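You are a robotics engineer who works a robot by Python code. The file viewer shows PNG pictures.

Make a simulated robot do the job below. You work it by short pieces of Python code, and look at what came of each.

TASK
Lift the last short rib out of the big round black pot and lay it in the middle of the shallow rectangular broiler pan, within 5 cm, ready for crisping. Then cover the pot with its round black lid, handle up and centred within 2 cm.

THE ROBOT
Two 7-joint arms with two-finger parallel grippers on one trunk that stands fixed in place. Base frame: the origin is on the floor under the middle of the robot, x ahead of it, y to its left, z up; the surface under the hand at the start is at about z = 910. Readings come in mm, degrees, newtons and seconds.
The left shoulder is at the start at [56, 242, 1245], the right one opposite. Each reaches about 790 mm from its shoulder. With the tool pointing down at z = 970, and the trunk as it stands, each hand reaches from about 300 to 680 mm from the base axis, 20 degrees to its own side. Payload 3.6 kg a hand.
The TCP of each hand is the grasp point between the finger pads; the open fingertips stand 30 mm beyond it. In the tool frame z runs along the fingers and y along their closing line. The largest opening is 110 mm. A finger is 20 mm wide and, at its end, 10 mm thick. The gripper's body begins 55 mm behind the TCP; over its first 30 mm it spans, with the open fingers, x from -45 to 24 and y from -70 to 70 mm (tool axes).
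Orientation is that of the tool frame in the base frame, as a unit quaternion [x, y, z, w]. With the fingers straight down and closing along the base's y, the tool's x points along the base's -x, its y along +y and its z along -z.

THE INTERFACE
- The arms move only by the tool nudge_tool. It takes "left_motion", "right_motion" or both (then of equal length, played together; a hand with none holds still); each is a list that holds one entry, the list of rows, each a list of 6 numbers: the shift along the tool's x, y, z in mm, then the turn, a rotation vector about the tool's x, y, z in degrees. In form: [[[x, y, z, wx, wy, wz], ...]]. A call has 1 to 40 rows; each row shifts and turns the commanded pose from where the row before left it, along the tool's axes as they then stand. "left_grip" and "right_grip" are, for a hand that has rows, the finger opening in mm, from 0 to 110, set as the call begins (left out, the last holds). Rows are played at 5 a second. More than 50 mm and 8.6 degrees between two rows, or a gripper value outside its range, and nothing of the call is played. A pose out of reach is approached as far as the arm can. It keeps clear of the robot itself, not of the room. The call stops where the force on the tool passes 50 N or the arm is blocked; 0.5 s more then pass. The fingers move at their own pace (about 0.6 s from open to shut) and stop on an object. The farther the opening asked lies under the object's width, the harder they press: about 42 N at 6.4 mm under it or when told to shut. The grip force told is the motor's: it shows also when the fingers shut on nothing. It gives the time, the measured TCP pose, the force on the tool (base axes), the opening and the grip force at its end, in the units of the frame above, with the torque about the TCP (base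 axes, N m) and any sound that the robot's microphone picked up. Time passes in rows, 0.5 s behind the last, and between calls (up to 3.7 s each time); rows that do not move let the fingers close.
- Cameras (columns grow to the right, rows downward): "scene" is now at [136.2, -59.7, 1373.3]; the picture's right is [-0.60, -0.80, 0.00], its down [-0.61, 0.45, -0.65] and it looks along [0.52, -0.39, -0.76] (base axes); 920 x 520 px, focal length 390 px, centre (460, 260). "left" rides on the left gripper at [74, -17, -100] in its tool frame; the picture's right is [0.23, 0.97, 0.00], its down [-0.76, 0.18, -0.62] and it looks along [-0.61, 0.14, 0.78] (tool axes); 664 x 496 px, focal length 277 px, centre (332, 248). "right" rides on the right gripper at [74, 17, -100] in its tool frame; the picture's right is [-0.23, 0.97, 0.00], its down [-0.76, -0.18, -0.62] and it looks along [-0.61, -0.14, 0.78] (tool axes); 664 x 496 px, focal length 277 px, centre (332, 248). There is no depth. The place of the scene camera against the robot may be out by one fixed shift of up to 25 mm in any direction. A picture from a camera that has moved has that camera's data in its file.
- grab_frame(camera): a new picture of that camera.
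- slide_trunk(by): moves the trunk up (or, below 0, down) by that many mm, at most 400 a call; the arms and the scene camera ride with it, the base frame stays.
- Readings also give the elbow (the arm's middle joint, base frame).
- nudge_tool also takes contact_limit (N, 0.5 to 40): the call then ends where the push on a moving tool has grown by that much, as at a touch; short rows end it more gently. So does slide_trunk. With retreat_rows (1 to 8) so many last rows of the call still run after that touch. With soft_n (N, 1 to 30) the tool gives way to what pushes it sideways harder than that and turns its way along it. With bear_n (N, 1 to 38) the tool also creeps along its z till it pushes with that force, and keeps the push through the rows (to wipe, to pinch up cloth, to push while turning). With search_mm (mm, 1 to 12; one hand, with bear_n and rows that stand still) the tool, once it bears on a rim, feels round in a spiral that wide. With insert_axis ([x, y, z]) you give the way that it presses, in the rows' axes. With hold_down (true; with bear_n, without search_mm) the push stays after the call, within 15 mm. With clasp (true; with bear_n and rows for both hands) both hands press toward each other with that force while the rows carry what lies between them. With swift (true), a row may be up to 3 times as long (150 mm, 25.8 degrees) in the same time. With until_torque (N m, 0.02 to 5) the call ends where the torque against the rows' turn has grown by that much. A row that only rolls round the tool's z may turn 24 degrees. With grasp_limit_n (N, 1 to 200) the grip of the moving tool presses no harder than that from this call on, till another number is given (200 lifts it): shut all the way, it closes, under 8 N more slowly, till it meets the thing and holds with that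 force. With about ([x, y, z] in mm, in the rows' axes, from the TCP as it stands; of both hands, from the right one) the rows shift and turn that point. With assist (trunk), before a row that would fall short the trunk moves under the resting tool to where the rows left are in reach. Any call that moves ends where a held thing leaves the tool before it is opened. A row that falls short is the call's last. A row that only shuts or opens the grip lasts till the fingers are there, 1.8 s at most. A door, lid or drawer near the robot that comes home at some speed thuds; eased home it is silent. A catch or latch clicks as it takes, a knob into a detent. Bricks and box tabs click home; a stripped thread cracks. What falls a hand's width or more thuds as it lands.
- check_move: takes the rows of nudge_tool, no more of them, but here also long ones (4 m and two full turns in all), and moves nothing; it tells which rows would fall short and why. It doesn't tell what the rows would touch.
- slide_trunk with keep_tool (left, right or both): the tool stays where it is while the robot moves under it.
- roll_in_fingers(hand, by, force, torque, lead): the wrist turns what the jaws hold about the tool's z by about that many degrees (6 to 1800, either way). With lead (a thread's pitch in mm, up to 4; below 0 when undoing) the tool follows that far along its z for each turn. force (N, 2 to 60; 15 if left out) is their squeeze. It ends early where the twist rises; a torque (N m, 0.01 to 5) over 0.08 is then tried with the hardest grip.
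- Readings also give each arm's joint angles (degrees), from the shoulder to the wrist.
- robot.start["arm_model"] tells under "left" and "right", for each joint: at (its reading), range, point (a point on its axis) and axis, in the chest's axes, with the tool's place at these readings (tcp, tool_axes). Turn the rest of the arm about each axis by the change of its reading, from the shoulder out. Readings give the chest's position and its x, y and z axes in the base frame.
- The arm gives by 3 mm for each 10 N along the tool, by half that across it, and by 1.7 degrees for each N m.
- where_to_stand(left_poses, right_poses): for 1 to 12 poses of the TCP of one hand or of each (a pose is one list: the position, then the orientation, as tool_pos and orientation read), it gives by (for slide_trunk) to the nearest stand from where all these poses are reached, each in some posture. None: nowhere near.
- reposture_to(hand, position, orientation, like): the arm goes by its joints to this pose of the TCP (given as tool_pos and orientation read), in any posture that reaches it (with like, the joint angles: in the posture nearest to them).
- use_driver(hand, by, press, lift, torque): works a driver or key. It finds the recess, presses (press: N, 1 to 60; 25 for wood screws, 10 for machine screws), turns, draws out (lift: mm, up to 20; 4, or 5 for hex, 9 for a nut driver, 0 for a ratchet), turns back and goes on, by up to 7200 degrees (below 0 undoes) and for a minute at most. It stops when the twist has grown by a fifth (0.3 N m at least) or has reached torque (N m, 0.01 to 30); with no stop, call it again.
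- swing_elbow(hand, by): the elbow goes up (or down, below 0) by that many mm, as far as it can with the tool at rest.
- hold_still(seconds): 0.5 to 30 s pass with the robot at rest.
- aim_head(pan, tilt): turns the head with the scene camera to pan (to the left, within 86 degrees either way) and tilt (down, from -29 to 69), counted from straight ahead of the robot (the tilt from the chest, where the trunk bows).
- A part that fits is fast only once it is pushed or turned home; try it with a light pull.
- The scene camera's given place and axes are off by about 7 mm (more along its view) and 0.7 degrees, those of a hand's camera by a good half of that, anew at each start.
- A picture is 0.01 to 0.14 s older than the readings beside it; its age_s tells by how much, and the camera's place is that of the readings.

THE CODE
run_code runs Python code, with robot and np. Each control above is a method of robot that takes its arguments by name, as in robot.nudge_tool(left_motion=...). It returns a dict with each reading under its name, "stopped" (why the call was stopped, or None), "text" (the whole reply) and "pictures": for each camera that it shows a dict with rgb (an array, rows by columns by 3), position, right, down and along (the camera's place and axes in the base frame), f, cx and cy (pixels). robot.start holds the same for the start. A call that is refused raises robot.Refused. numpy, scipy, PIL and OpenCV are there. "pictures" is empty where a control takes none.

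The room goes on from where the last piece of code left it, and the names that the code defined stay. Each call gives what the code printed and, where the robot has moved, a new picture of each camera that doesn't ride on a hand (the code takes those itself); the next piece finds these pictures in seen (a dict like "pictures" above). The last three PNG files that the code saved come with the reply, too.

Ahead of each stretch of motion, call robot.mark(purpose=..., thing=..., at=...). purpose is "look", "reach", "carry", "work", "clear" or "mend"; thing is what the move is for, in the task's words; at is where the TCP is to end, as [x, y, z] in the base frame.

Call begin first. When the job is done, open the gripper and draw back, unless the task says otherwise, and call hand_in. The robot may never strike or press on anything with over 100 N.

Request:
begin()

```text
The code runs in /workdir/runs/start0.
time_s: 0.0
left_tool_pos: [405.0, -74.1, 1344.3]
left_orientation: [-0.002, 1.0, 0.001, -0.001]
left_ft_force: [-0.5, -0.1, -0.4]
left_ft_torque: [-0.01, 0.01, 0.0]
left_opening: 110.0
left_grip_force: 0.0
left_joint angles: [140.0, -7.1, -98.2, 58.5, -90.4, 127.2, -158.0]
left_elbow: [277.9, 176.2, 1457.0]
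right_tool_pos: [338.4, -397.1, 1255.4]
right_orientation: [0.0, 1.0, 0.0, 0.001]
right_ft_force: [0.1, 0.4, 0.0]
right_ft_torque: [0.03, 0.03, -0.02]
right_opening: 110.3
right_grip_force: 0.1
right_joint angles: [12.7, 130.7, 4.6, 113.2, 163.9, -102.4, 52.3]
right_elbow: [59.0, -477.5, 1450.1]
trunk travel left (down, up): [-360.0, 403.0]
chest position: [35.6, 0.2, 1246.9]
chest axes: [[0.9951, 0.0, -0.0994], [0.0, 1.0, 0.0002], [0.0994, -0.0002, 0.9951]]
head pan, tilt: [-36.7, 49.2]
at 0 s; pictures: scene
```

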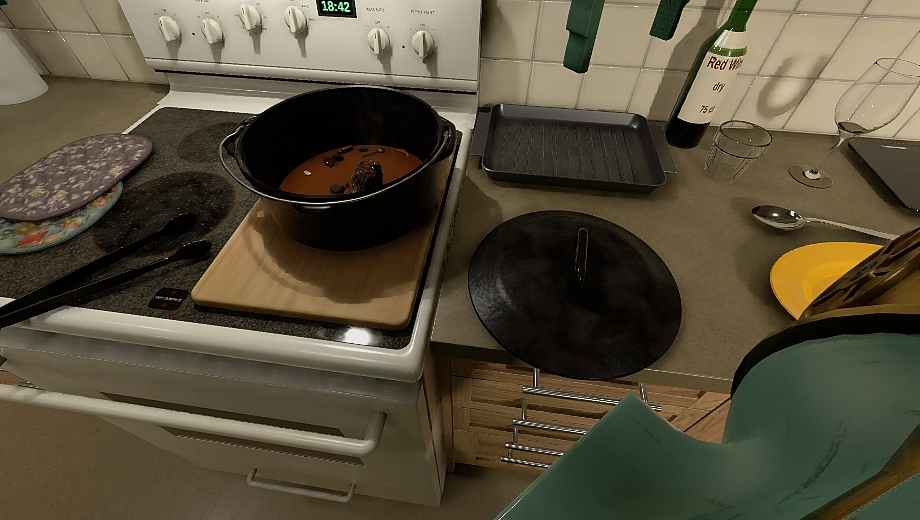

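```python
from PIL import Image
import json
print({k:v for k,v in robot.start.items() if k not in('pictures','text')})
P={}
for c in ['scene','left','right']:
    r=robot.grab_frame(camera=c)
    p=r['pictures'][c]; P[c]=p
    print(c,{k:v for k,v in p.items() if k!='rgb'})
    im=Image.fromarray(p['rgb']); im=im.resize((im.width*2,im.height*2),Image.LANCZOS); im.save(c+'.png')
```

```text
{'stopped': None, 'time_s': 0.0, 'left_tool_pos': [405.0, -74.1, 1344.3], 'left_orientation': [-0.002, 1.0, 0.001, -0.001], 'left_ft_force': [-0.5, -0.1, -0.4], 'left_ft_torque': [-0.01, 0.01, 0.0], 'left_opening': 110.0, 'left_grip_force': 0.0, 'left_joint angles': [140.0, -7.1, -98.2, 58.5, -90.4, 127.2, -158.0], 'left_elbow': [277.9, 176.2, 1457.0], 'right_tool_pos': [338.4, -397.1, 1255.4], 'right_orientation': [0.0, 1.0, 0.0, 0.001], 'right_ft_force': [0.1, 0.4, 0.0], 'right_ft_torque': [0.03, 0.03, -0.02], 'right_opening': 110.3, 'right_grip_force': 0.1, 'right_joint angles': [12.7, 130.7, 4.6, 113.2, 163.9, -102.4, 52.3], 'right_elbow': [59.0, -477.5, 1450.1], 'trunk travel left (down, up)': [-360.0, 403.0], 'chest position': [35.6, 0.2, 1246.9], 'chest axes': [[0.9951, 0.0, -0.0994], [0.0, 1.0, 0.0002], [0.0994, -0.0002, 0.9951]], 'head pan, tilt': [-36.7, 49.2], 'arm_model': {'left': {'at': [139.99, -7.06, -98.22, 58.46, -90.43, 127.15, -158.0], 'range': [[-66.0, 170.0], [-23.0, 147.0], [-147.0, 147.0], [2.0, 144.0], [-164.0, 164.0], [-164.0, 164.0], [-172.0, 172.0]], 'point': [[19.5, 174.0, 0.2], [19.5, 242.0, 0.2], [79.2, 230.5, 71.3], [219.4, 175.0, 232.0], [268.0, 103.9, 275.9], [338.6, -72.6, 322.9], [344.0, -72.7, 268.2]], 'axis': [[0.0, -1.0, 0.0002], [-0.7662, 0.0002, 0.6427], [-0.6378, 0.1228, -0.7604], [0.7696, 0.1418, -0.6226], [-0.3604, 0.9014, -0.2402], [0.2712,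 0.8042, 0.5288], [-0.0987, 0.0008, 0.9951]], 'slides': [False, False, False, False, False, False, False], 'tcp': [357.3, -72.8, 133.8], 'tool_axes': [[-0.9951, -0.003, -0.0987], [-0.0029, 1.0, -0.0011], [0.0987, -0.0008, -0.9951]]}, 'right': {'at': [12.74, 130.75, 4.58, 113.24, 163.86, -102.38, 52.25], 'range': [[-66.0, 170.0], [-23.0, 147.0], [-147.0, 147.0], [2.0, 144.0], [-164.0, 164.0], [-164.0, 164.0], [-172.0, 172.0]], 'point': [[19.5, -173.4, 0.3], [19.5, -241.4, 0.3], [6.0, -312.3, 59.9], [2.4, -476.2, 207.1], [96.1, -464.0, 227.9], [279.7, -396.1, 228.9], [285.3, -396.1, 174.2]], 'axis': [[0.0, -1.0, 0.0002], [-0.9753, 0.0, -0.2209], [-0.1442, -0.7575, 0.6368], [-0.2447, 0.6508, 0.7187], [0.9379, 0.3468, 0.0054], [0.7318, -0.5305, -0.4278], [0.1013, -0.0008, -0.9949]], 'slides': [False, False, False, False, False, False, False], 'tcp': [299.0, -396.2, 39.9], 'tool_axes': [[-0.9949, 0.0, -0.1013], [0.0001, 1.0, -0.0008], [0.1013, -0.0008, -0.9949]]}}}
scene {'position': array([ 136.2,  -59.7, 1373.3]), 'right': array([-5.973e-01, -8.021e-01,  1.000e-04]), 'down': array([-0.6071,  0.4521, -0.6535]), 'along': array([ 0.5241, -0.3903, -0.7569]), 'f': 390.5, 'cx': 460.0, 'cy': 260.0, 'age_s': 0.053}
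left {'position': array([ 331.1,  -90.8, 1443.3]), 'right': array([-0.231 ,  0.973 , -0.0013]), 'down': array([0.7622, 0.1818, 0.6213]), 'along': array([ 0.6047,  0.1426, -0.7836]), 'f': 277.2, 'cx': 332.0, 'cy': 248.0, 'age_s': 0.043}
right {'position': array([ 265.3, -379.3, 1355.9]), 'right': array([2.283e-01, 9.737e-01, 6.000e-04]), 'down': array([ 0.7603, -0.1786,  0.6246]), 'along': array([ 0.6081, -0.1421, -0.781 ]), 'f': 277.2, 'cx': 332.0, 'cy': 248.0, 'age_s': 0.041}
at 0 s; pictures: scene.png, left.png, right.png
```

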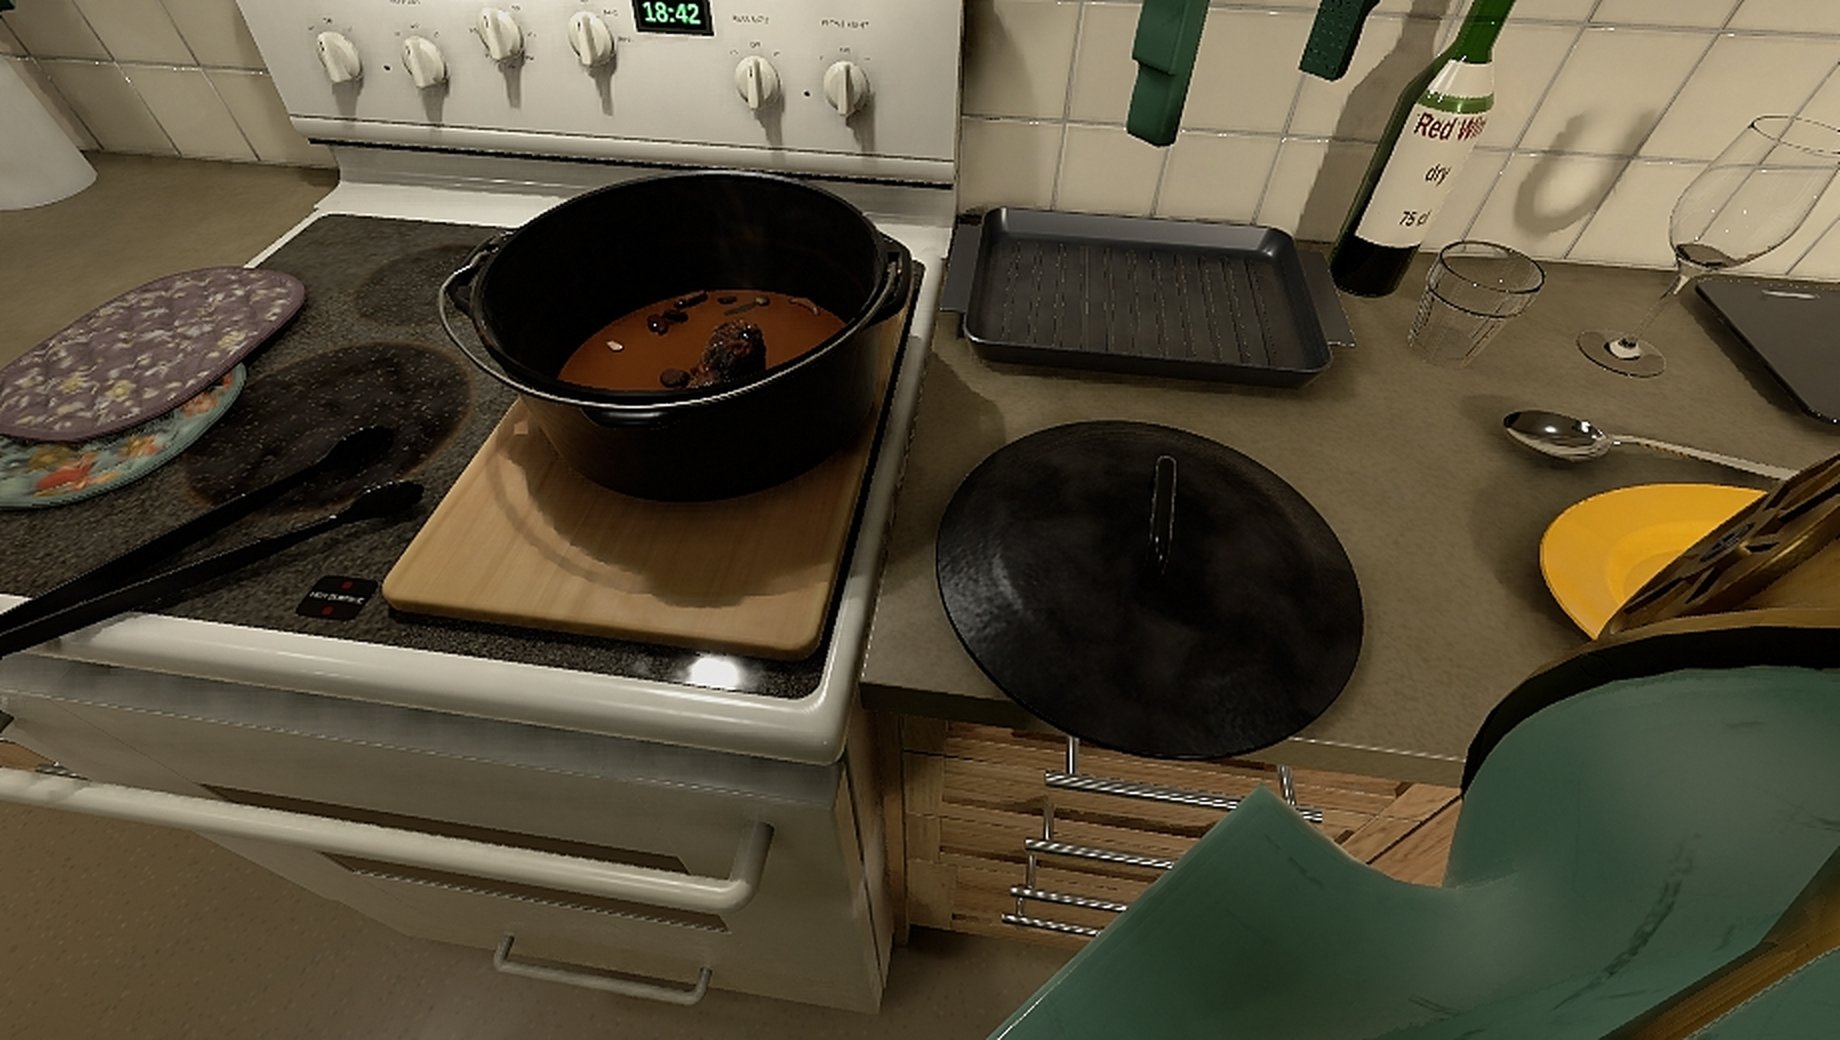

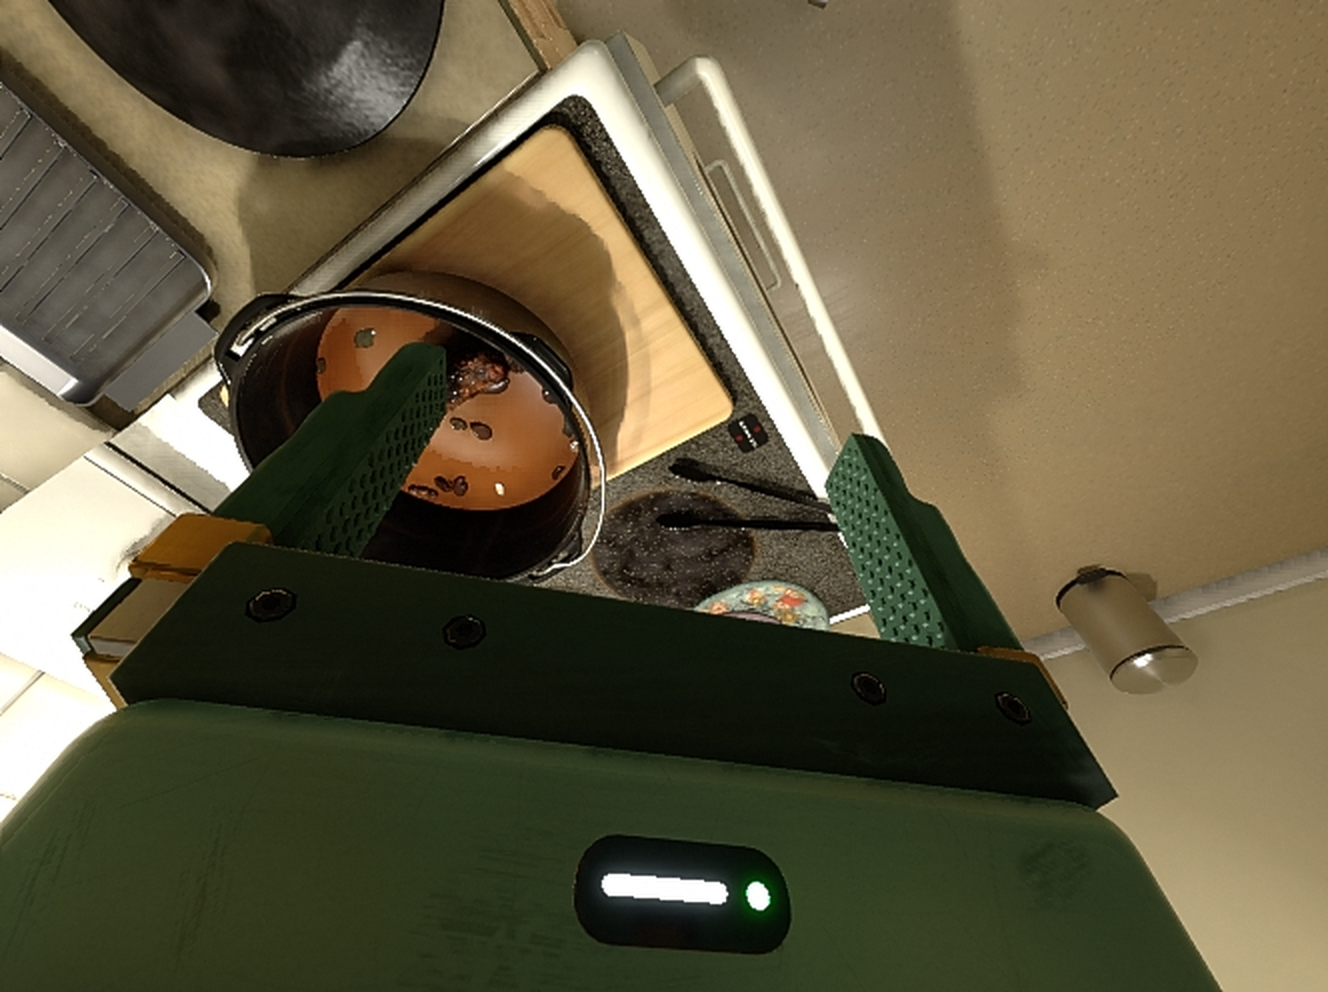

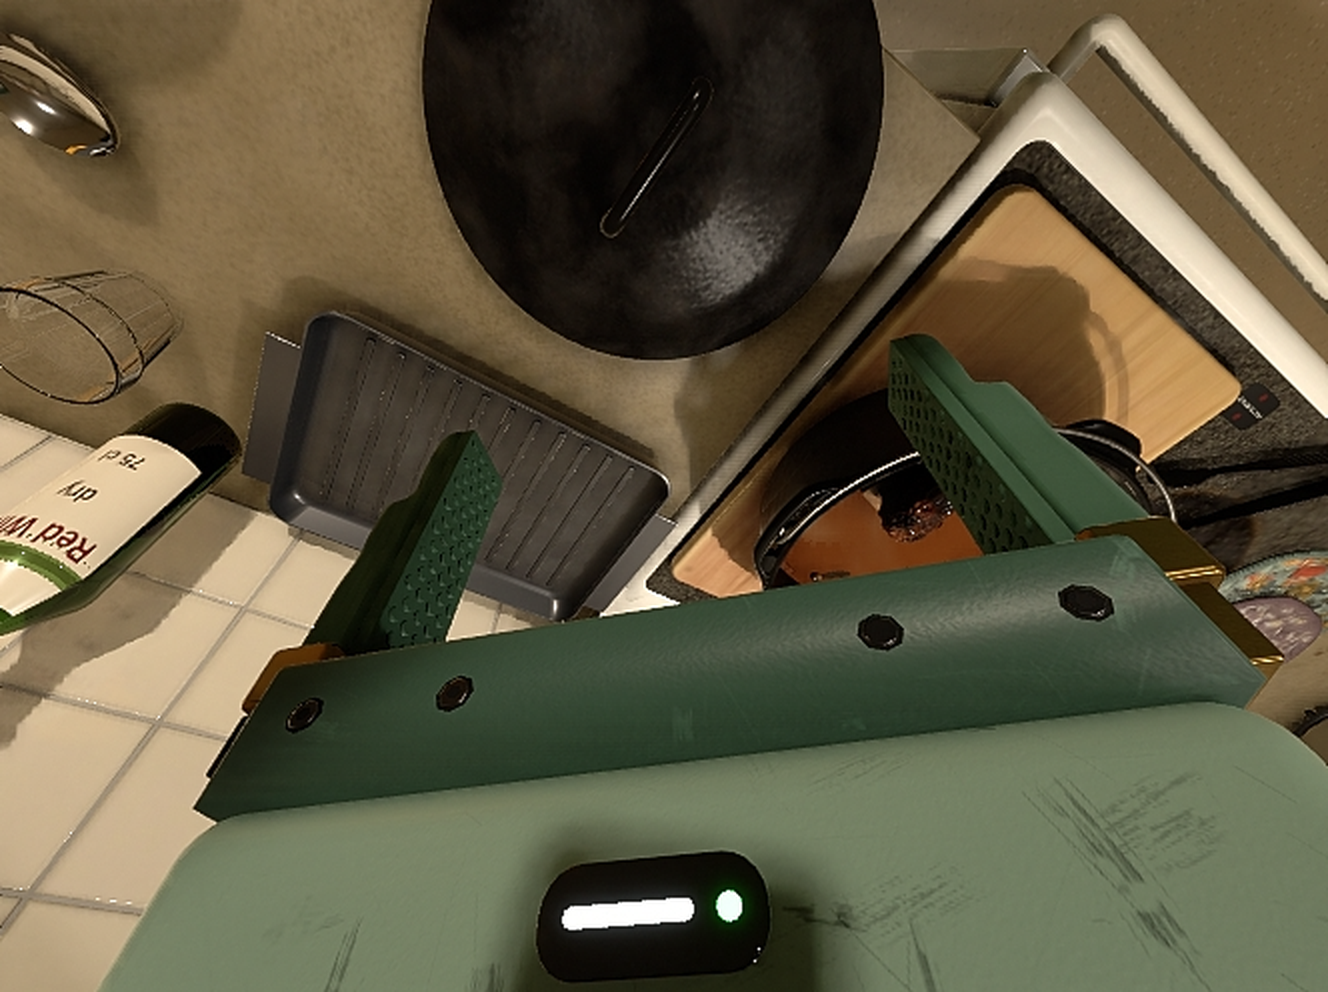

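```python
import cv2
from scipy.spatial.transform import Rotation as Rot
def ray(p,u,v):
    d=np.array(p['along'])+np.array(p['right'])*(u-p['cx'])/p['f']+np.array(p['down'])*(v-p['cy'])/p['f']
    return np.array(p['position'],float),d/np.linalg.norm(d)
def onz(p,u,v,z):
    o,d=ray(p,u,v); return o+d*(z-o[2])/d[2]
def proj(p,X):
    X=np.atleast_2d(X)-np.array(p['position'])
    w=X@np.array(p['along'])
    return np.stack([p['cx']+p['f']*(X@np.array(p['right']))/w,p['cy']+p['f']*(X@np.array(p['down']))/w],1)
def tri(obs):
    A=np.zeros((3,3));b=np.zeros(3)
    for p,u,v in obs:
        o,d=ray(p,u,v);M=np.eye(3)-np.outer(d,d);A+=M;b+=M@o
    X=np.linalg.solve(A,b)
    return X,[np.round(proj(p,X)[0]-[u,v],1) for p,u,v in obs]
def crop(p,x0,y0,x1,y1,s,name,gamma=1.0,pts=None,step=20):
    a=p['rgb'][y0:y1,x0:x1].astype(float)/255
    a=(a**gamma*255).astype(np.uint8)
    a=cv2.resize(a,None,fx=s,fy=s,interpolation=cv2.INTER_CUBIC)
    for x in range((x0+step-1)//step*step,x1,step):
        X=int((x-x0)*s); cv2.line(a,(X,0),(X,8),(0,255,255),1); cv2.putText(a,str(x),(X-12,20),0,0.4,(0,255,255),1)
    for y in range((y0+step-1)//step*step,y1,step):
        Y=int((y-y0)*s); cv2.line(a,(0,Y),(8,Y),(0,255,255),1); cv2.putText(a,str(y),(10,Y+4),0,0.4,(0,255,255),1)
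    if pts is not None:
        for u,v in pts:
            cv2.circle(a,(int(round((u-x0)*s)),int(round((v-y0)*s))),1,(0,255,0),-1)
    Image.fromarray(a).save(name)
crop(P['scene'],200,70,480,270,5,'a.png',0.55)
crop(P['left'],90,120,320,300,6,'b.png',0.6)
crop(P['right'],360,180,600,310,6,'c.png',0.6)
```

```text
at 0 s; pictures: a.png, b.png, c.png
```

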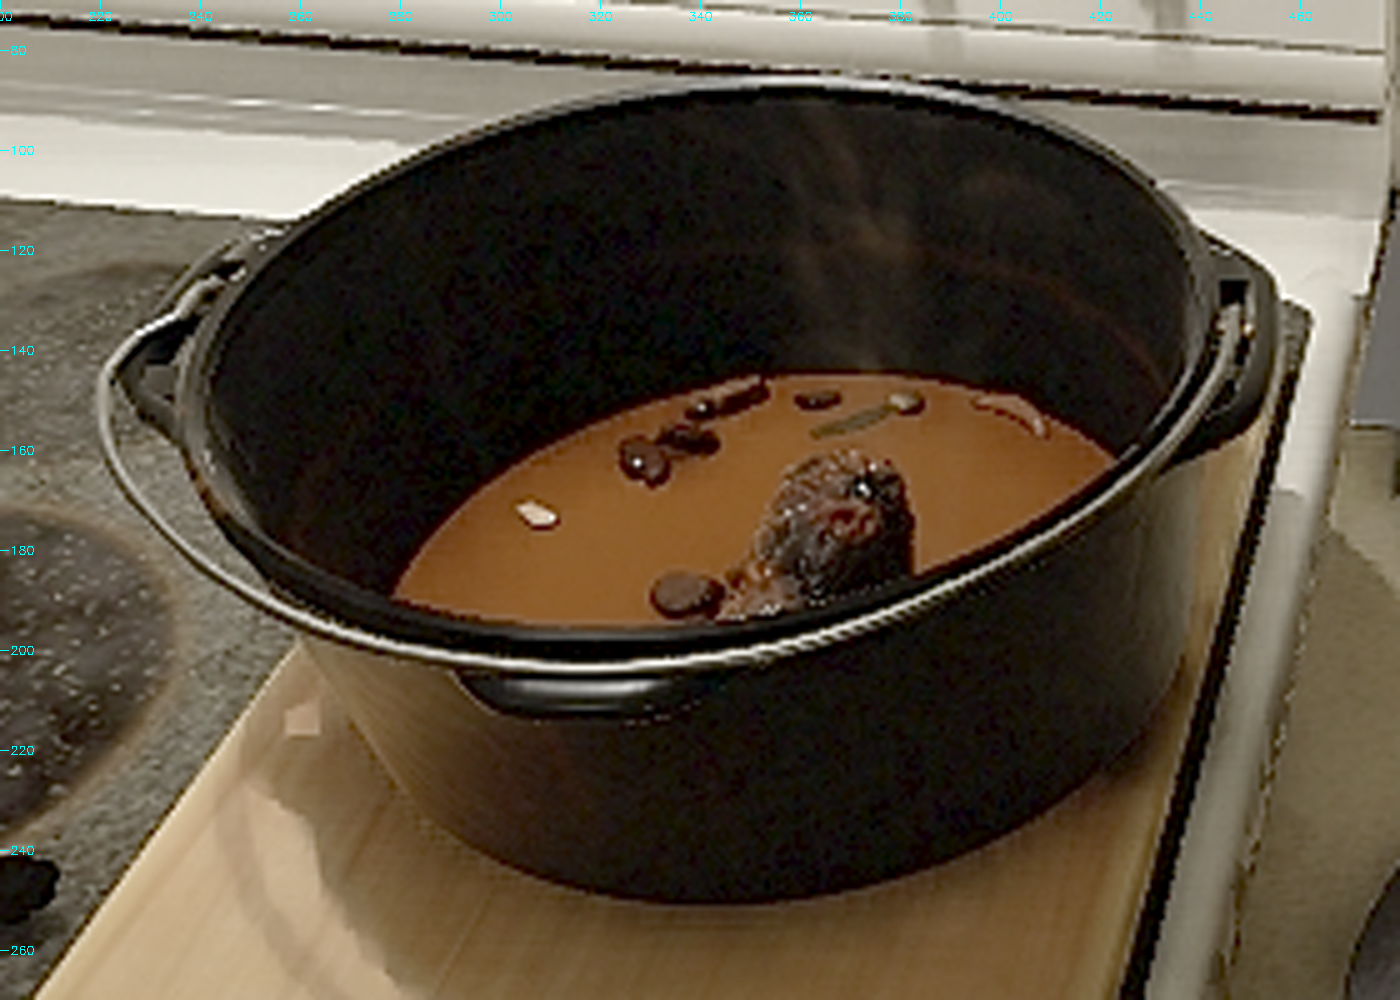

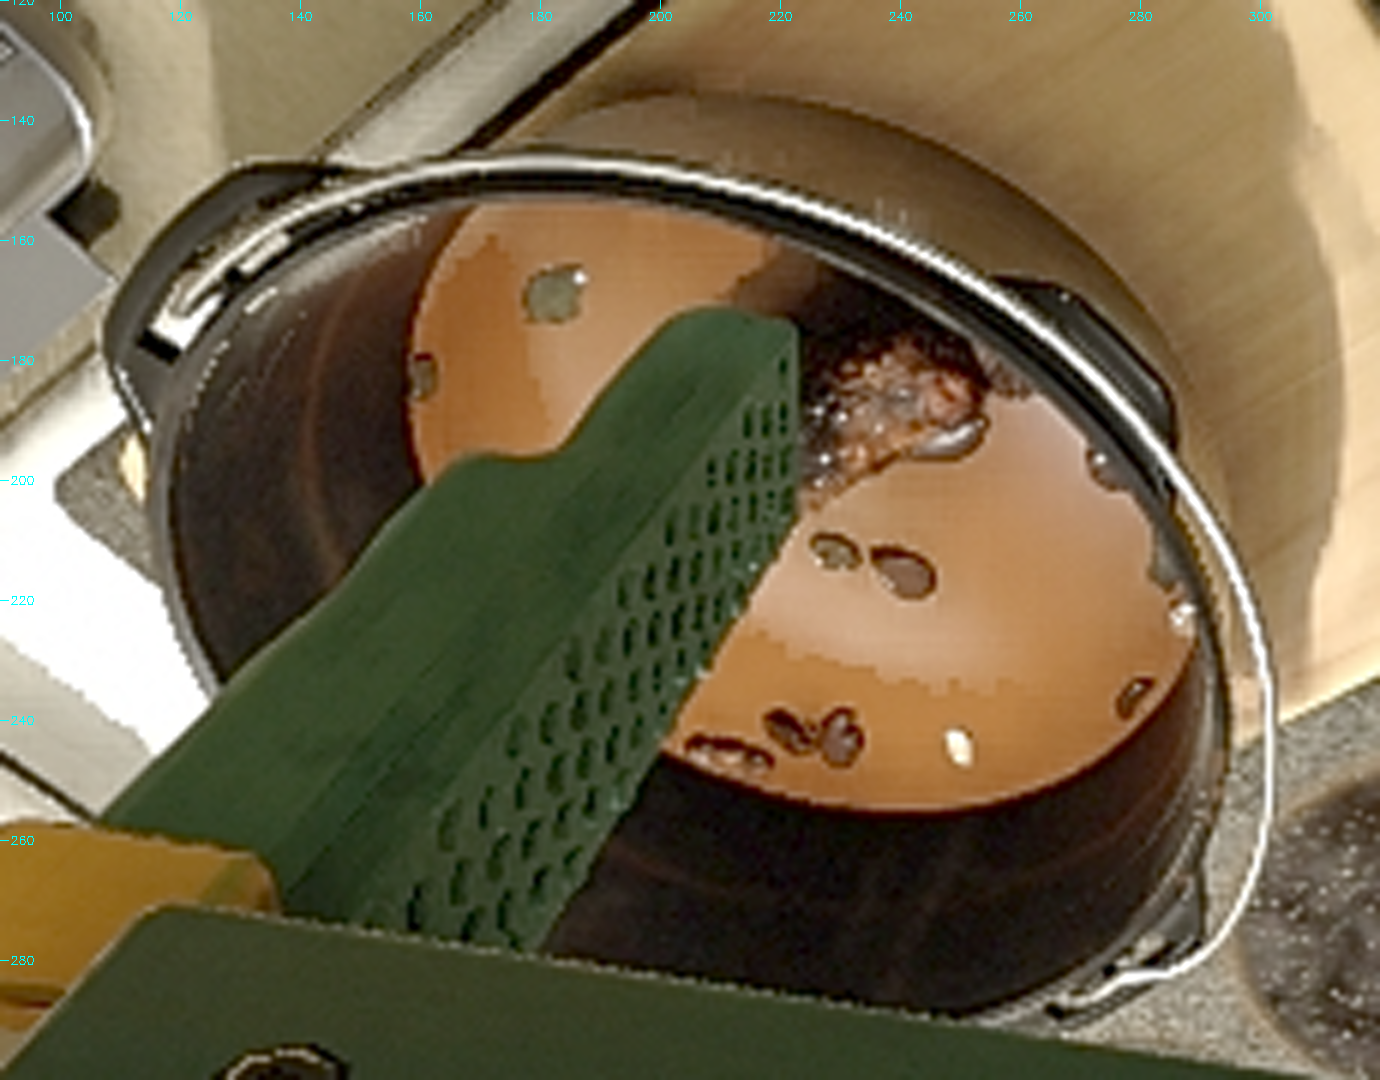

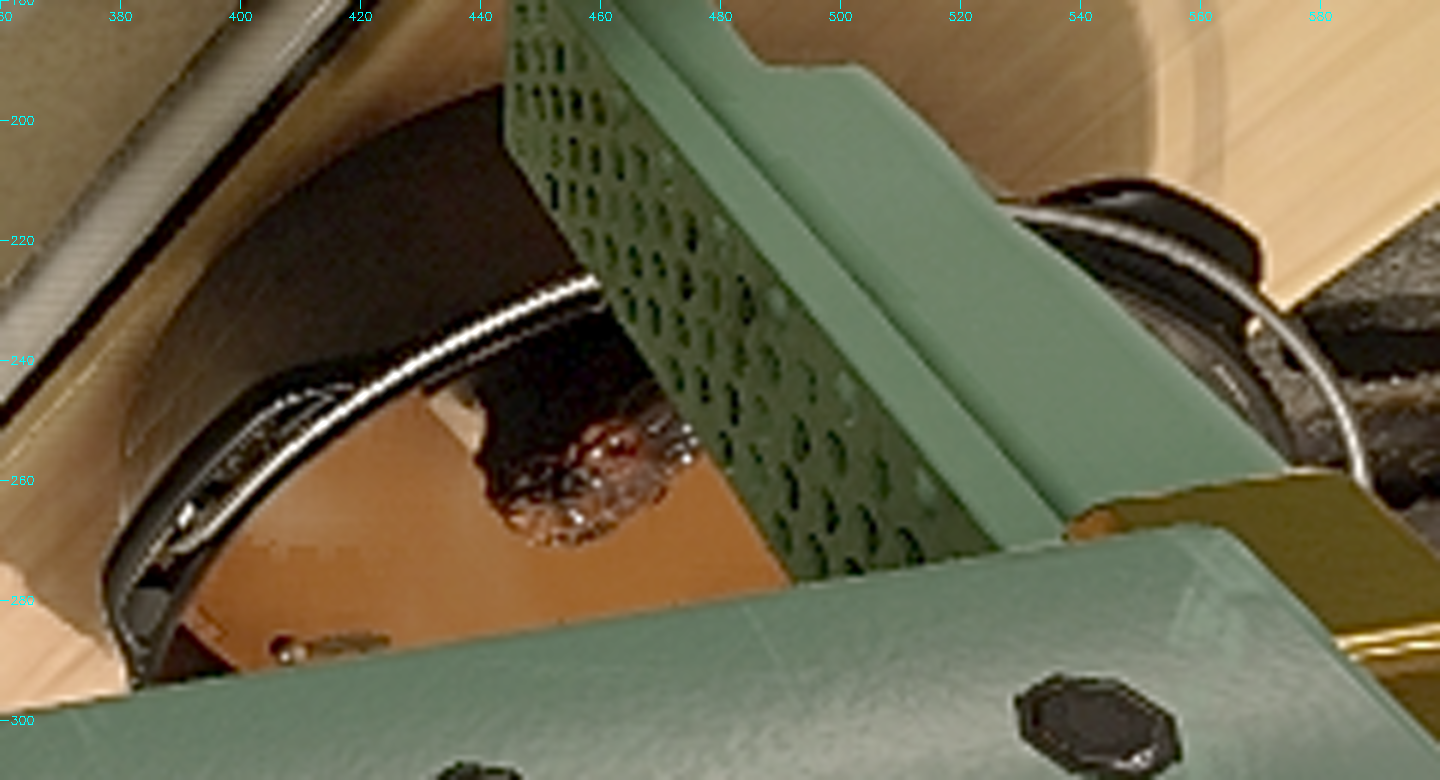

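```python
S,L,R=P['scene'],P['left'],P['right']
print('dot far',tri([(S,173,292.5),(L,370.5,221),(R,619.5,209)]))
print('dot near',tri([(S,163.5,305.5),(L,377,212),(R,630,198.5)]))
print('dot far LR',tri([(L,370.5,221),(R,619.5,209)]))
print('fleck',tri([(S,307.6,172.8),(L,250,244.3)]))
print('fleck2',tri([(S,381,150.3),(R,408,288)]))
crop(S,450,90,700,390,4,'a.png',0.55)
crop(R,110,0,450,320,4,'b.png',0.55)
crop(L,0,0,240,220,5,'c.png',0.7)
```

```text
dot far (array([638.42305184,  70.08194162, 922.2621062 ]), [array([2.1, 1.7]), array([ 0.2, -0.1]), array([1.2, 1.7])])
dot near (array([616.04021912,  79.4781947 , 924.10273794]), [array([7. , 1.9]), array([1.2, 1.8]), array([2.7, 1. ])])
dot far LR (array([639.46663013,  71.30267005, 917.91547504]), [array([ 0.4, -0.6]), array([-0.2,  0.9])])
fleck (array([ 730.45158978, -179.04124697,  966.54929232]), [array([ 0.4, -0.1]), array([0.3, 0.1])])
fleck2 (array([ 728.41470883, -319.7908302 ,  951.72620055]), [array([1.5, 2. ]), array([0.9, 1.9])])
at 0 s; pictures: a.png, b.png, c.png
```

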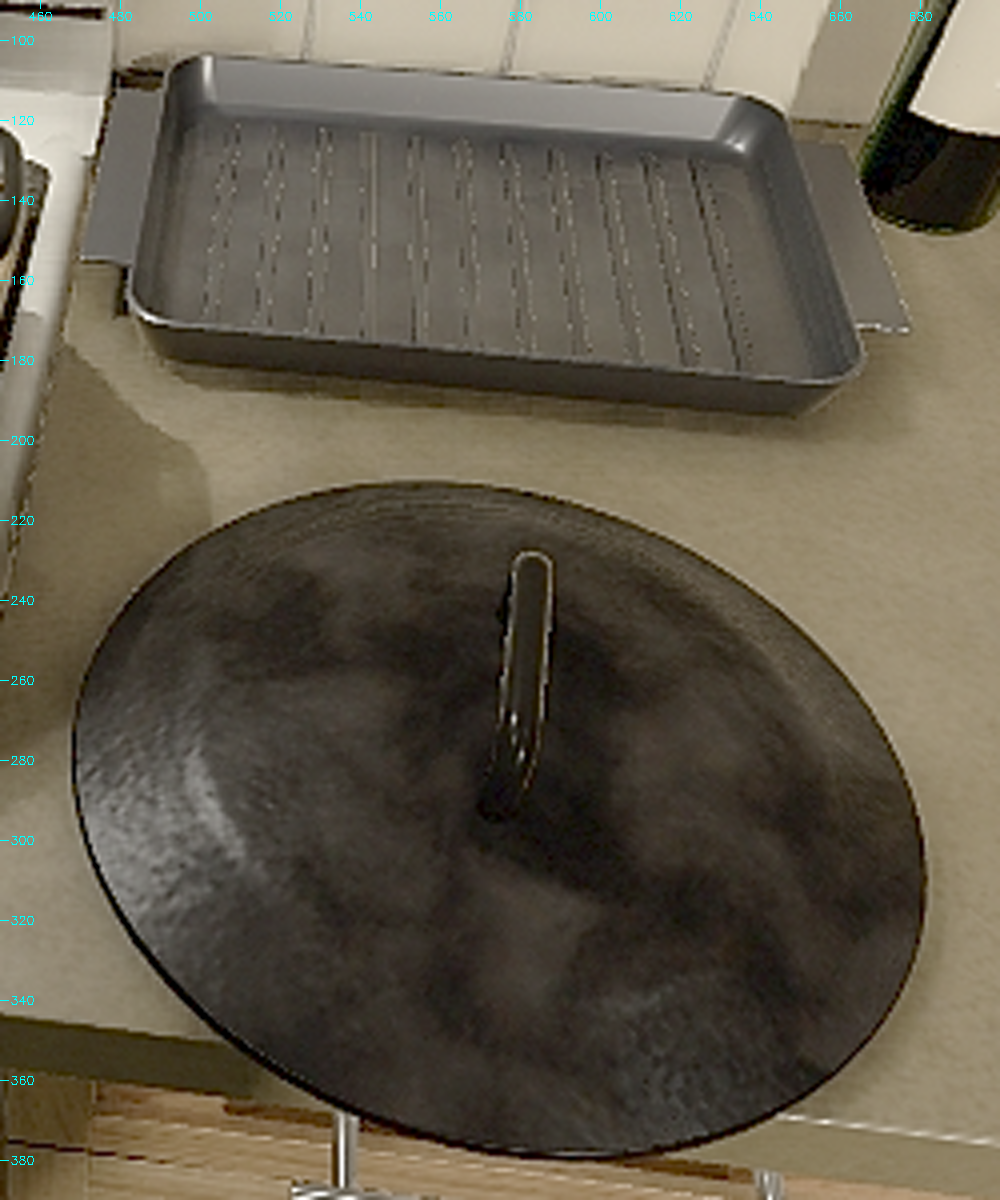

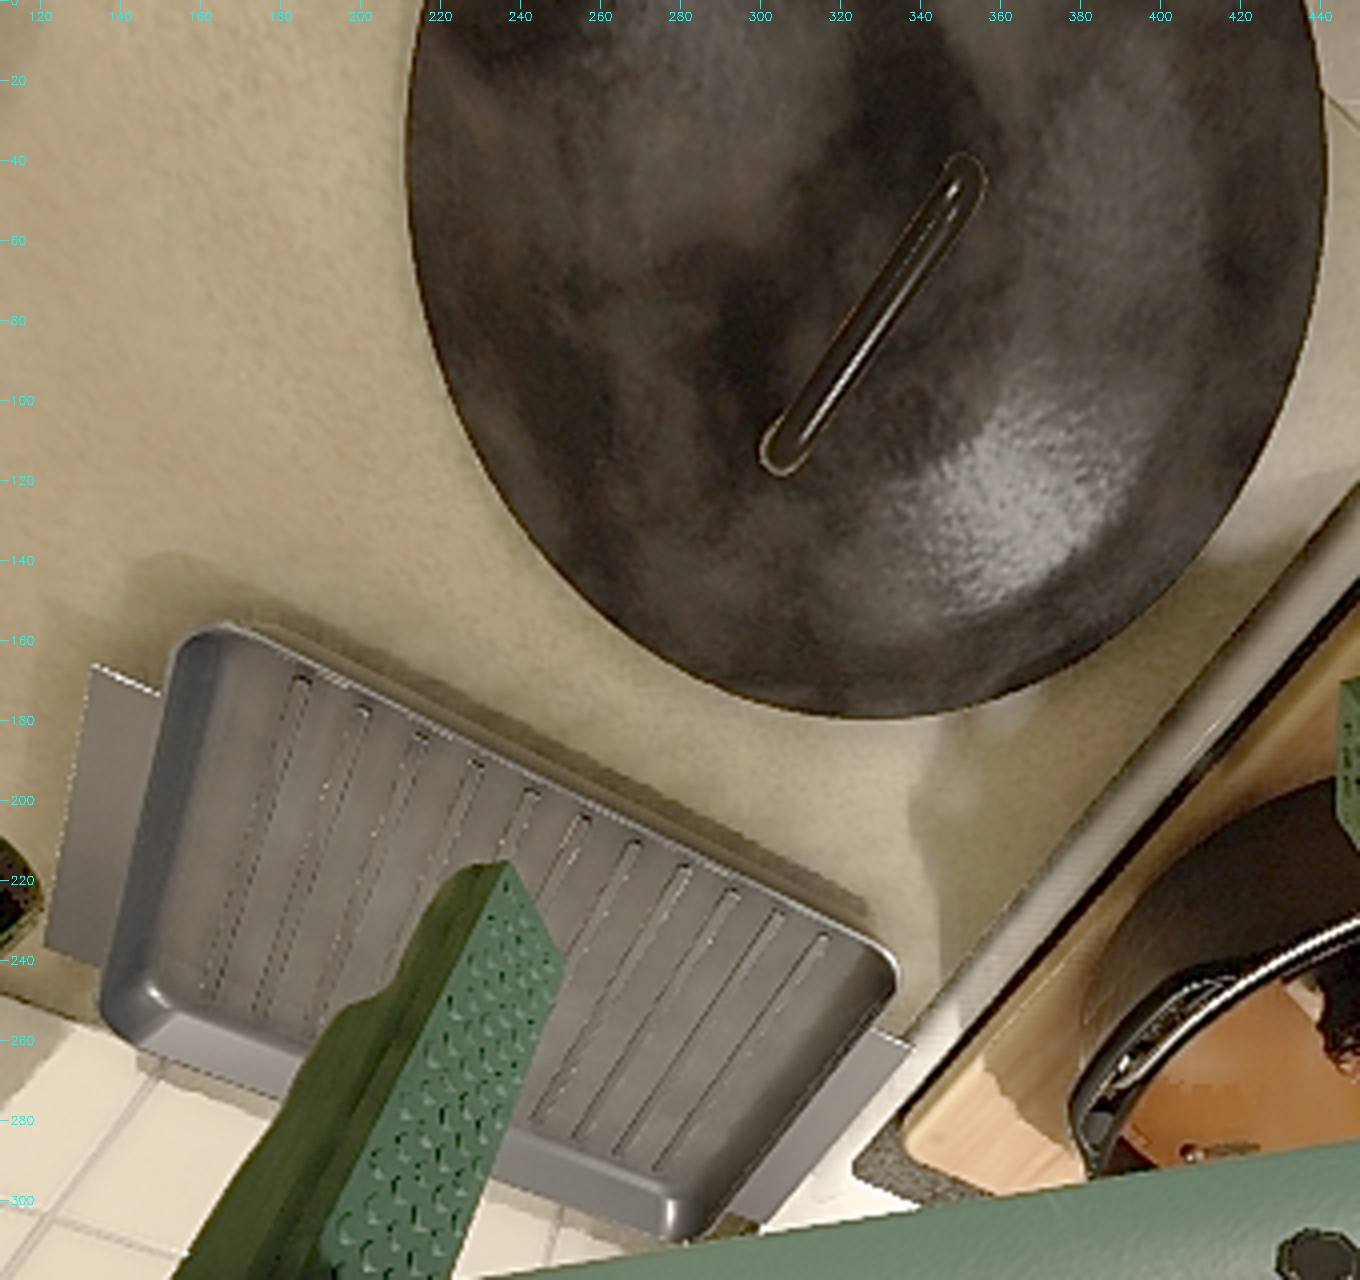

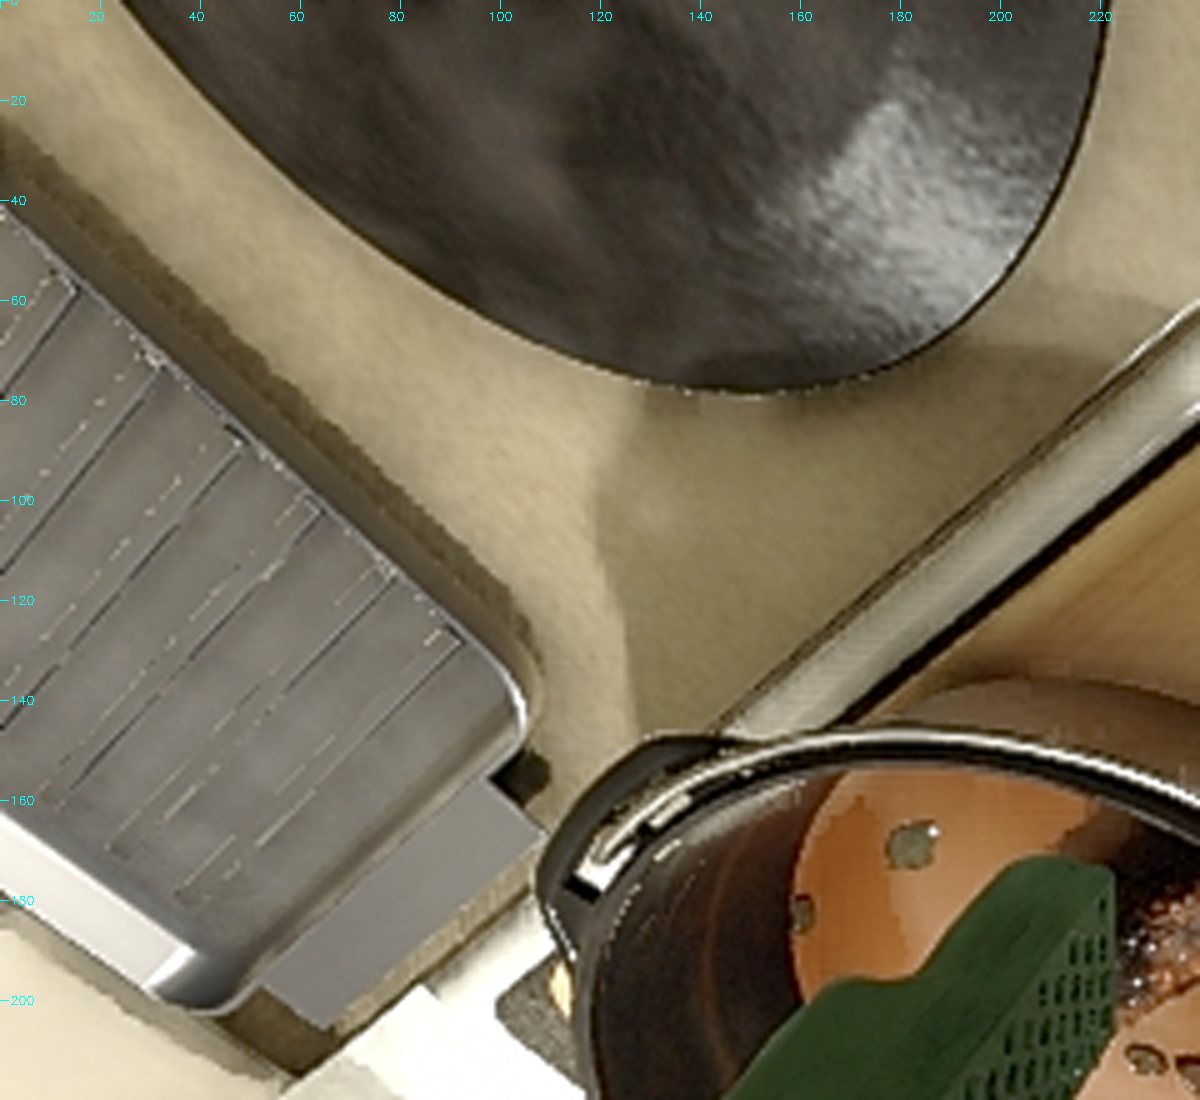

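```python
from scipy.optimize import least_squares
from scipy.ndimage import map_coordinates, gaussian_filter
def adj(p,d):
    q=dict(p); Rm=Rot.from_rotvec(np.radians(d[3:6])).as_matrix()
    q['position']=np.array(p['position'])+d[:3]
    for k in('right','down','along'): q[k]=Rm@np.array(p[k])
    return q
def cp(l,x0,y0,s): return [(x0+x/s,y0+y/s) for x,y in l]
lidS=cp([(72,745),(90,660),(150,583),(250,517),(340,488),(430,480),(530,491),(650,533),(780,620),(870,722),(917,815),(927,890),(905,985),(840,1075),(740,1137),(600,1160),(470,1150),(330,1110),(200,1020),(110,900)],450,90,4)
lidR=cp([(423,0),(407,110),(408,220),(432,360),(490,500),(580,610),(700,685),(800,714),(880,718),(990,700),(1100,650),(1200,560),(1280,420),(1320,270),(1326,150),(1305,10)],110,0,4)
lidL=cp([(122,0),(200,95),(300,190),(450,298),(600,367),(750,393),(880,373),(970,315),(1050,215),(1095,100),(1110,5)],0,0,5)
# pot: outer silhouette of the rim at the far side, inner edge at the near side
potS_out=cp([(300,215),(400,160),(500,124),(600,97),(700,82),(820,76),(930,85),(1020,108),(1100,146),(1170,202)],200,70,5)
potS_in=cp([(290,552),(390,598),(500,621),(600,627),(720,621),(830,602),(920,575),(1020,527),(1115,463),(207,400),(222,465)],200,70,5)
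potL_in=cp([(475,206),(560,205),(660,212),(770,238),(980,352),(1060,415),(1130,490),(1195,620)],90,120,6)
potL_out=cp([(150,520),(165,610),(205,692)],90,120,6)
sauceS=cp([(392,595),(430,535),(500,475),(600,422),(680,394),(800,373),(900,374),(1000,393),(1080,428),(1112,458)],200,70,5)
sauceL=cp([(470,210),(430,270),(412,340),(413,420),(425,478),(670,757),(760,792),(880,812),(1000,800),(1100,760),(1170,695),(1195,640)],90,120,6)
pts={'pLN':{'S':(469.8,154.3),'R':(338.3,261.8),'L':(109,166.5)},
'pLF':{'S':(479.5,112.3),'L':(65,205.5)},
'pRN':{'S':(677.8,172.8),'R':(133.3,166)},
'pRF':{'S':(660.5,126.5),'R':(121,236.5)},
'fleck':{'S':(307.6,172.8),'L':(250,244.3)},
'fleck2':{'S':(381,150.3),'R':(408,288)},
'dot':{'S':(173.5,292.5),'L':(370.5,221),'R':(619.5,209)},
}
crop(S,130,260,210,330,10,'a.png',0.7,step=10)
crop(L,340,180,400,240,12,'b.png',0.7,step=10)
crop(R,595,175,655,235,12,'c.png',0.7,step=10)
```

```text
at 0 s; pictures: a.png, b.png, c.png
```

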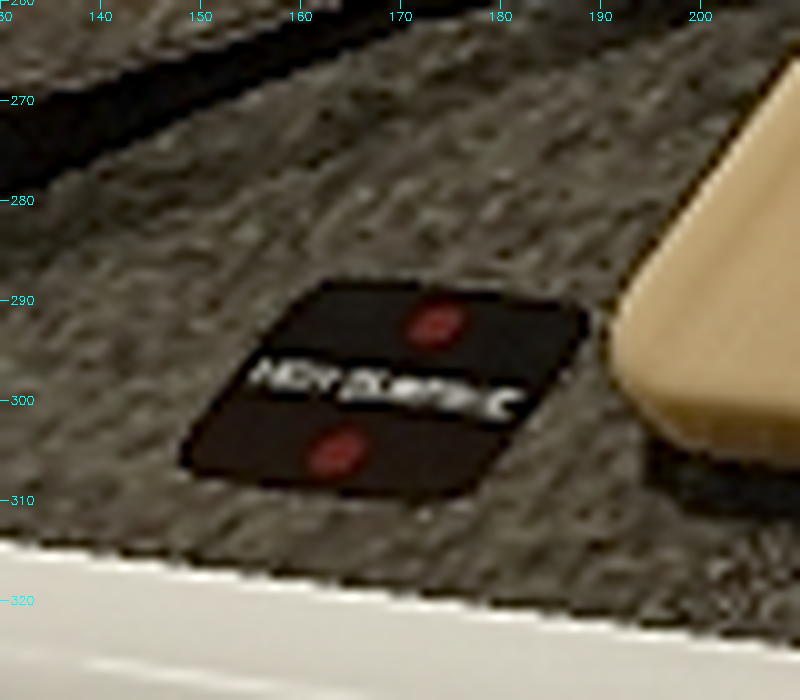

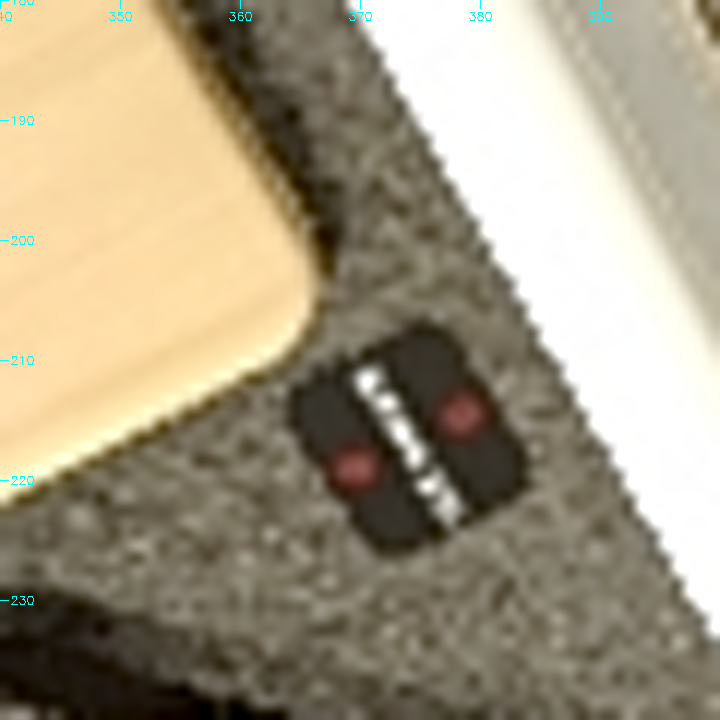

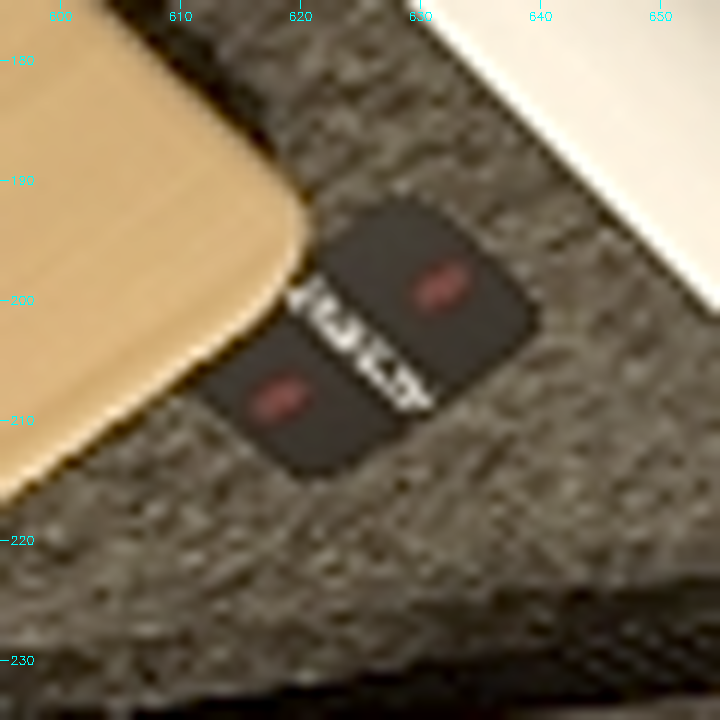

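```python
np.set_printoptions(precision=1,suppress=True,linewidth=160)
pts['dot']={'S':(173.5,292.4),'L':(369.5,218.9),'R':(618.3,208.4)}
pts['dot2']={'S':(163.8,305.3),'L':(378.3,214.5),'R':(631.8,198.8)}
cams={'S':S,'L':L,'R':R}
circ={'lid':[('S',lidS,0),('R',lidR,0),('L',lidL,0)],
      'pot':[('S',potS_out,0),('S',potS_in,-5),('L',potL_in,-5),('L',potL_out,0)],
      'sauce':[('S',sauceS,0),('L',sauceL,0)]}
c0={'lid':[330,-420,920,150],'pot':[670,-250,1070,150],'sauce':[670,-250,960,130]}
def solve(cams,pts,circ,c0,group=None,verbose=True):
    group=group or {k:k for k in cams}
    gs=sorted(set(group.values())); pn=list(pts); cn=list(circ)
    x0=np.concatenate([np.zeros(6*len(gs))]+[tri([(cams[c],*uv) for c,uv in pts[n].items()])[0] for n in pn]+[c0[n] for n in cn])
    def un(x):
        D={g:x[6*i:6*i+6] for i,g in enumerate(gs)}; o=6*len(gs)
        X={n:x[o+3*i:o+3*i+3] for i,n in enumerate(pn)}; o+=3*len(pn)
        C={n:x[o+4*i:o+4*i+4] for i,n in enumerate(cn)}
        cc={}
        for k,p in cams.items():
            B=np.stack([p['right'],p['down'],p['along']],1); d=D[group[k]]
            cc[k]=adj(p,np.concatenate([B@d[:3],B@d[3:]]))
        return D,X,C,cc
    def res(x):
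        D,X,C,cc=un(x); r=[]
        for g in gs:
            r+=list(D[g][:3]/(10 if g=='S' else 3))+list(D[g][3:]/(0.5 if g=='S' else 0.3))
        for n in pn:
            for c,uv in pts[n].items(): r+=list((proj(cc[c],X[n])[0]-uv)/0.5)
        for n in cn:
            for c,l,dr in circ[n]:
                for u,v in l:
                    q=onz(cc[c],u,v,C[n][2]); e=q[:2]-C[n][:2]; rr=np.linalg.norm(e)
                    r.append((rr-C[n][3]-dr)/1.5)
        return np.array(r)
    s=least_squares(res,x0,loss='soft_l1')
    D,X,C,cc=un(s.x)
    if verbose:
        print('rms',np.sqrt(np.mean(s.fun**2)))
        for g in D: print(g,D[g][:3],np.round(D[g][3:],2).tolist())
        for n in X: print(n,X[n],[proj(cc[c],X[n])[0]-uv for c,uv in pts[n].items()])
        for n in C: print(n,C[n])
    return D,X,C,cc
D,X,C,cc=solve(cams,pts,circ,c0)
print('pan centre',np.mean([X[k] for k in('pLN','pLF','pRN','pRF')],0))
# lid handle
print('handle far',tri([(cc['S'],583.2,232),(cc['R'],305.5,113)]))
print('handle near',tri([(cc['S'],579,280),(cc['R'],351,44)]))
```

```text
rms 0.580855434133046
L [-0.6 -0.2 -1. ] [0.11, 0.02, 0.06]
R [ 1.1 -0.2  0.4] [-0.02, 0.24, 0.1]
S [ 0.3 -1.7  4.9] [-0.42, 0.27, -0.13]
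pLN [ 618.9 -445.9  949.8] [array([ 0.1, -0. ]), array([0., 0.]), array([0.1, 0. ])]
pLF [ 733.  -559.2  944.2] [array([-0.2,  0.1]), array([-0.2, -0. ])]
pRN [ 358.6 -705.9  949.8] [array([0.1, 0. ]), array([0.1, 0.1])]
pRF [ 470.6 -819.2  945.7] [array([0.1, 0.1]), array([0.1, 0.1])]
fleck [ 742.1 -184.   950.3] [array([-0.2,  0.1]), array([-0.2, -0.1])]
fleck2 [ 721.4 -318.3  953.5] [array([0., 0.]), array([0., 0.])]
dot [630.   64.4 926.8] [array([ 0.1, -0.1]), array([0.3, 0.1]), array([-0., -0.])]
dot2 [614.   79.4 927.3] [array([ 0.1, -0. ]), array([ 0.4, -0.1]), array([-0. ,  0.2])]
lid [ 314.8 -394.9  926.3  148.2]
pot [ 649.8 -232.8 1056.7  145.9]
sauce [ 654.9 -234.3  947.1  132.1]
pan centre [ 545.3 -632.6  947.4]
handle far (array([ 339.9, -427. ,  986.1]), [array([0.2, 0.1]), array([0.1, 0.1])])
handle near (array([ 286. , -359.7,  985.7]), [array([0.6, 0.3]), array([0.4, 0.7])])
at 0 s; pictures: none, as the robot has not moved
```

```python
def topview(p,cx,cy,z,half=100,s=3,gamma=0.55):
    n=int(2*half*s)
    j,i=np.meshgrid(np.arange(n),np.arange(n))
    Xw=np.stack([cx+half-(i+.5)/s,cy+half-(j+.5)/s,np.full(i.shape,z,float)],-1).reshape(-1,3)
    uv=proj(p,Xw).reshape(n,n,2).astype(np.float32)-0.5
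    a=cv2.remap(p['rgb'],uv[...,0],uv[...,1],cv2.INTER_CUBIC)
    a=((a/255.)**gamma*255).astype(np.uint8)
    for x in range(int(np.ceil((cx-half)/20)*20),int(cx+half),20):
        Y=int((cx+half-x)*s); cv2.putText(a,str(x),(0,Y+4),0,0.35,(0,255,255),1)
        for y in range(int(np.ceil((cy-half)/20)*20),int(cy+half),20):
            Xp=int((cy+half-y)*s); cv2.circle(a,(Xp,Y),1,(0,255,255),-1)
    for y in range(int(np.ceil((cy-half)/20)*20),int(cy+half),20):
        cv2.putText(a,str(y),(int((cy+half-y)*s)-15,12),0,0.35,(0,255,255),1)
    return a
Image.fromarray(np.vstack([np.hstack([topview(cc[k],630,-240,z,90) for k in 'SLR']) for z in (951,990)])).save('a.png')
print('red spot',tri([(cc['S'],370,174.5),(cc['R'],461,254)]))
print('olive',tri([(cc['S'],337,188.6),(cc['L'],240.5,215.3)]), tri([(cc['S'],337,188.6),(cc['L'],248,193)]))
```

```text
red spot (array([ 594. , -238.6, 1012.6]), [array([0.1, 0.2]), array([0.1, 0.2])])
olive (array([ 666.3, -205.3,  955.2]), [array([ 0.1, -0. ]), array([0.1, 0. ])]) (array([ 565.6, -177.1, 1034.7]), [array([-0.6,  0.2]), array([-0.4, -0.2])])
at 0 s; pictures: a.png
```

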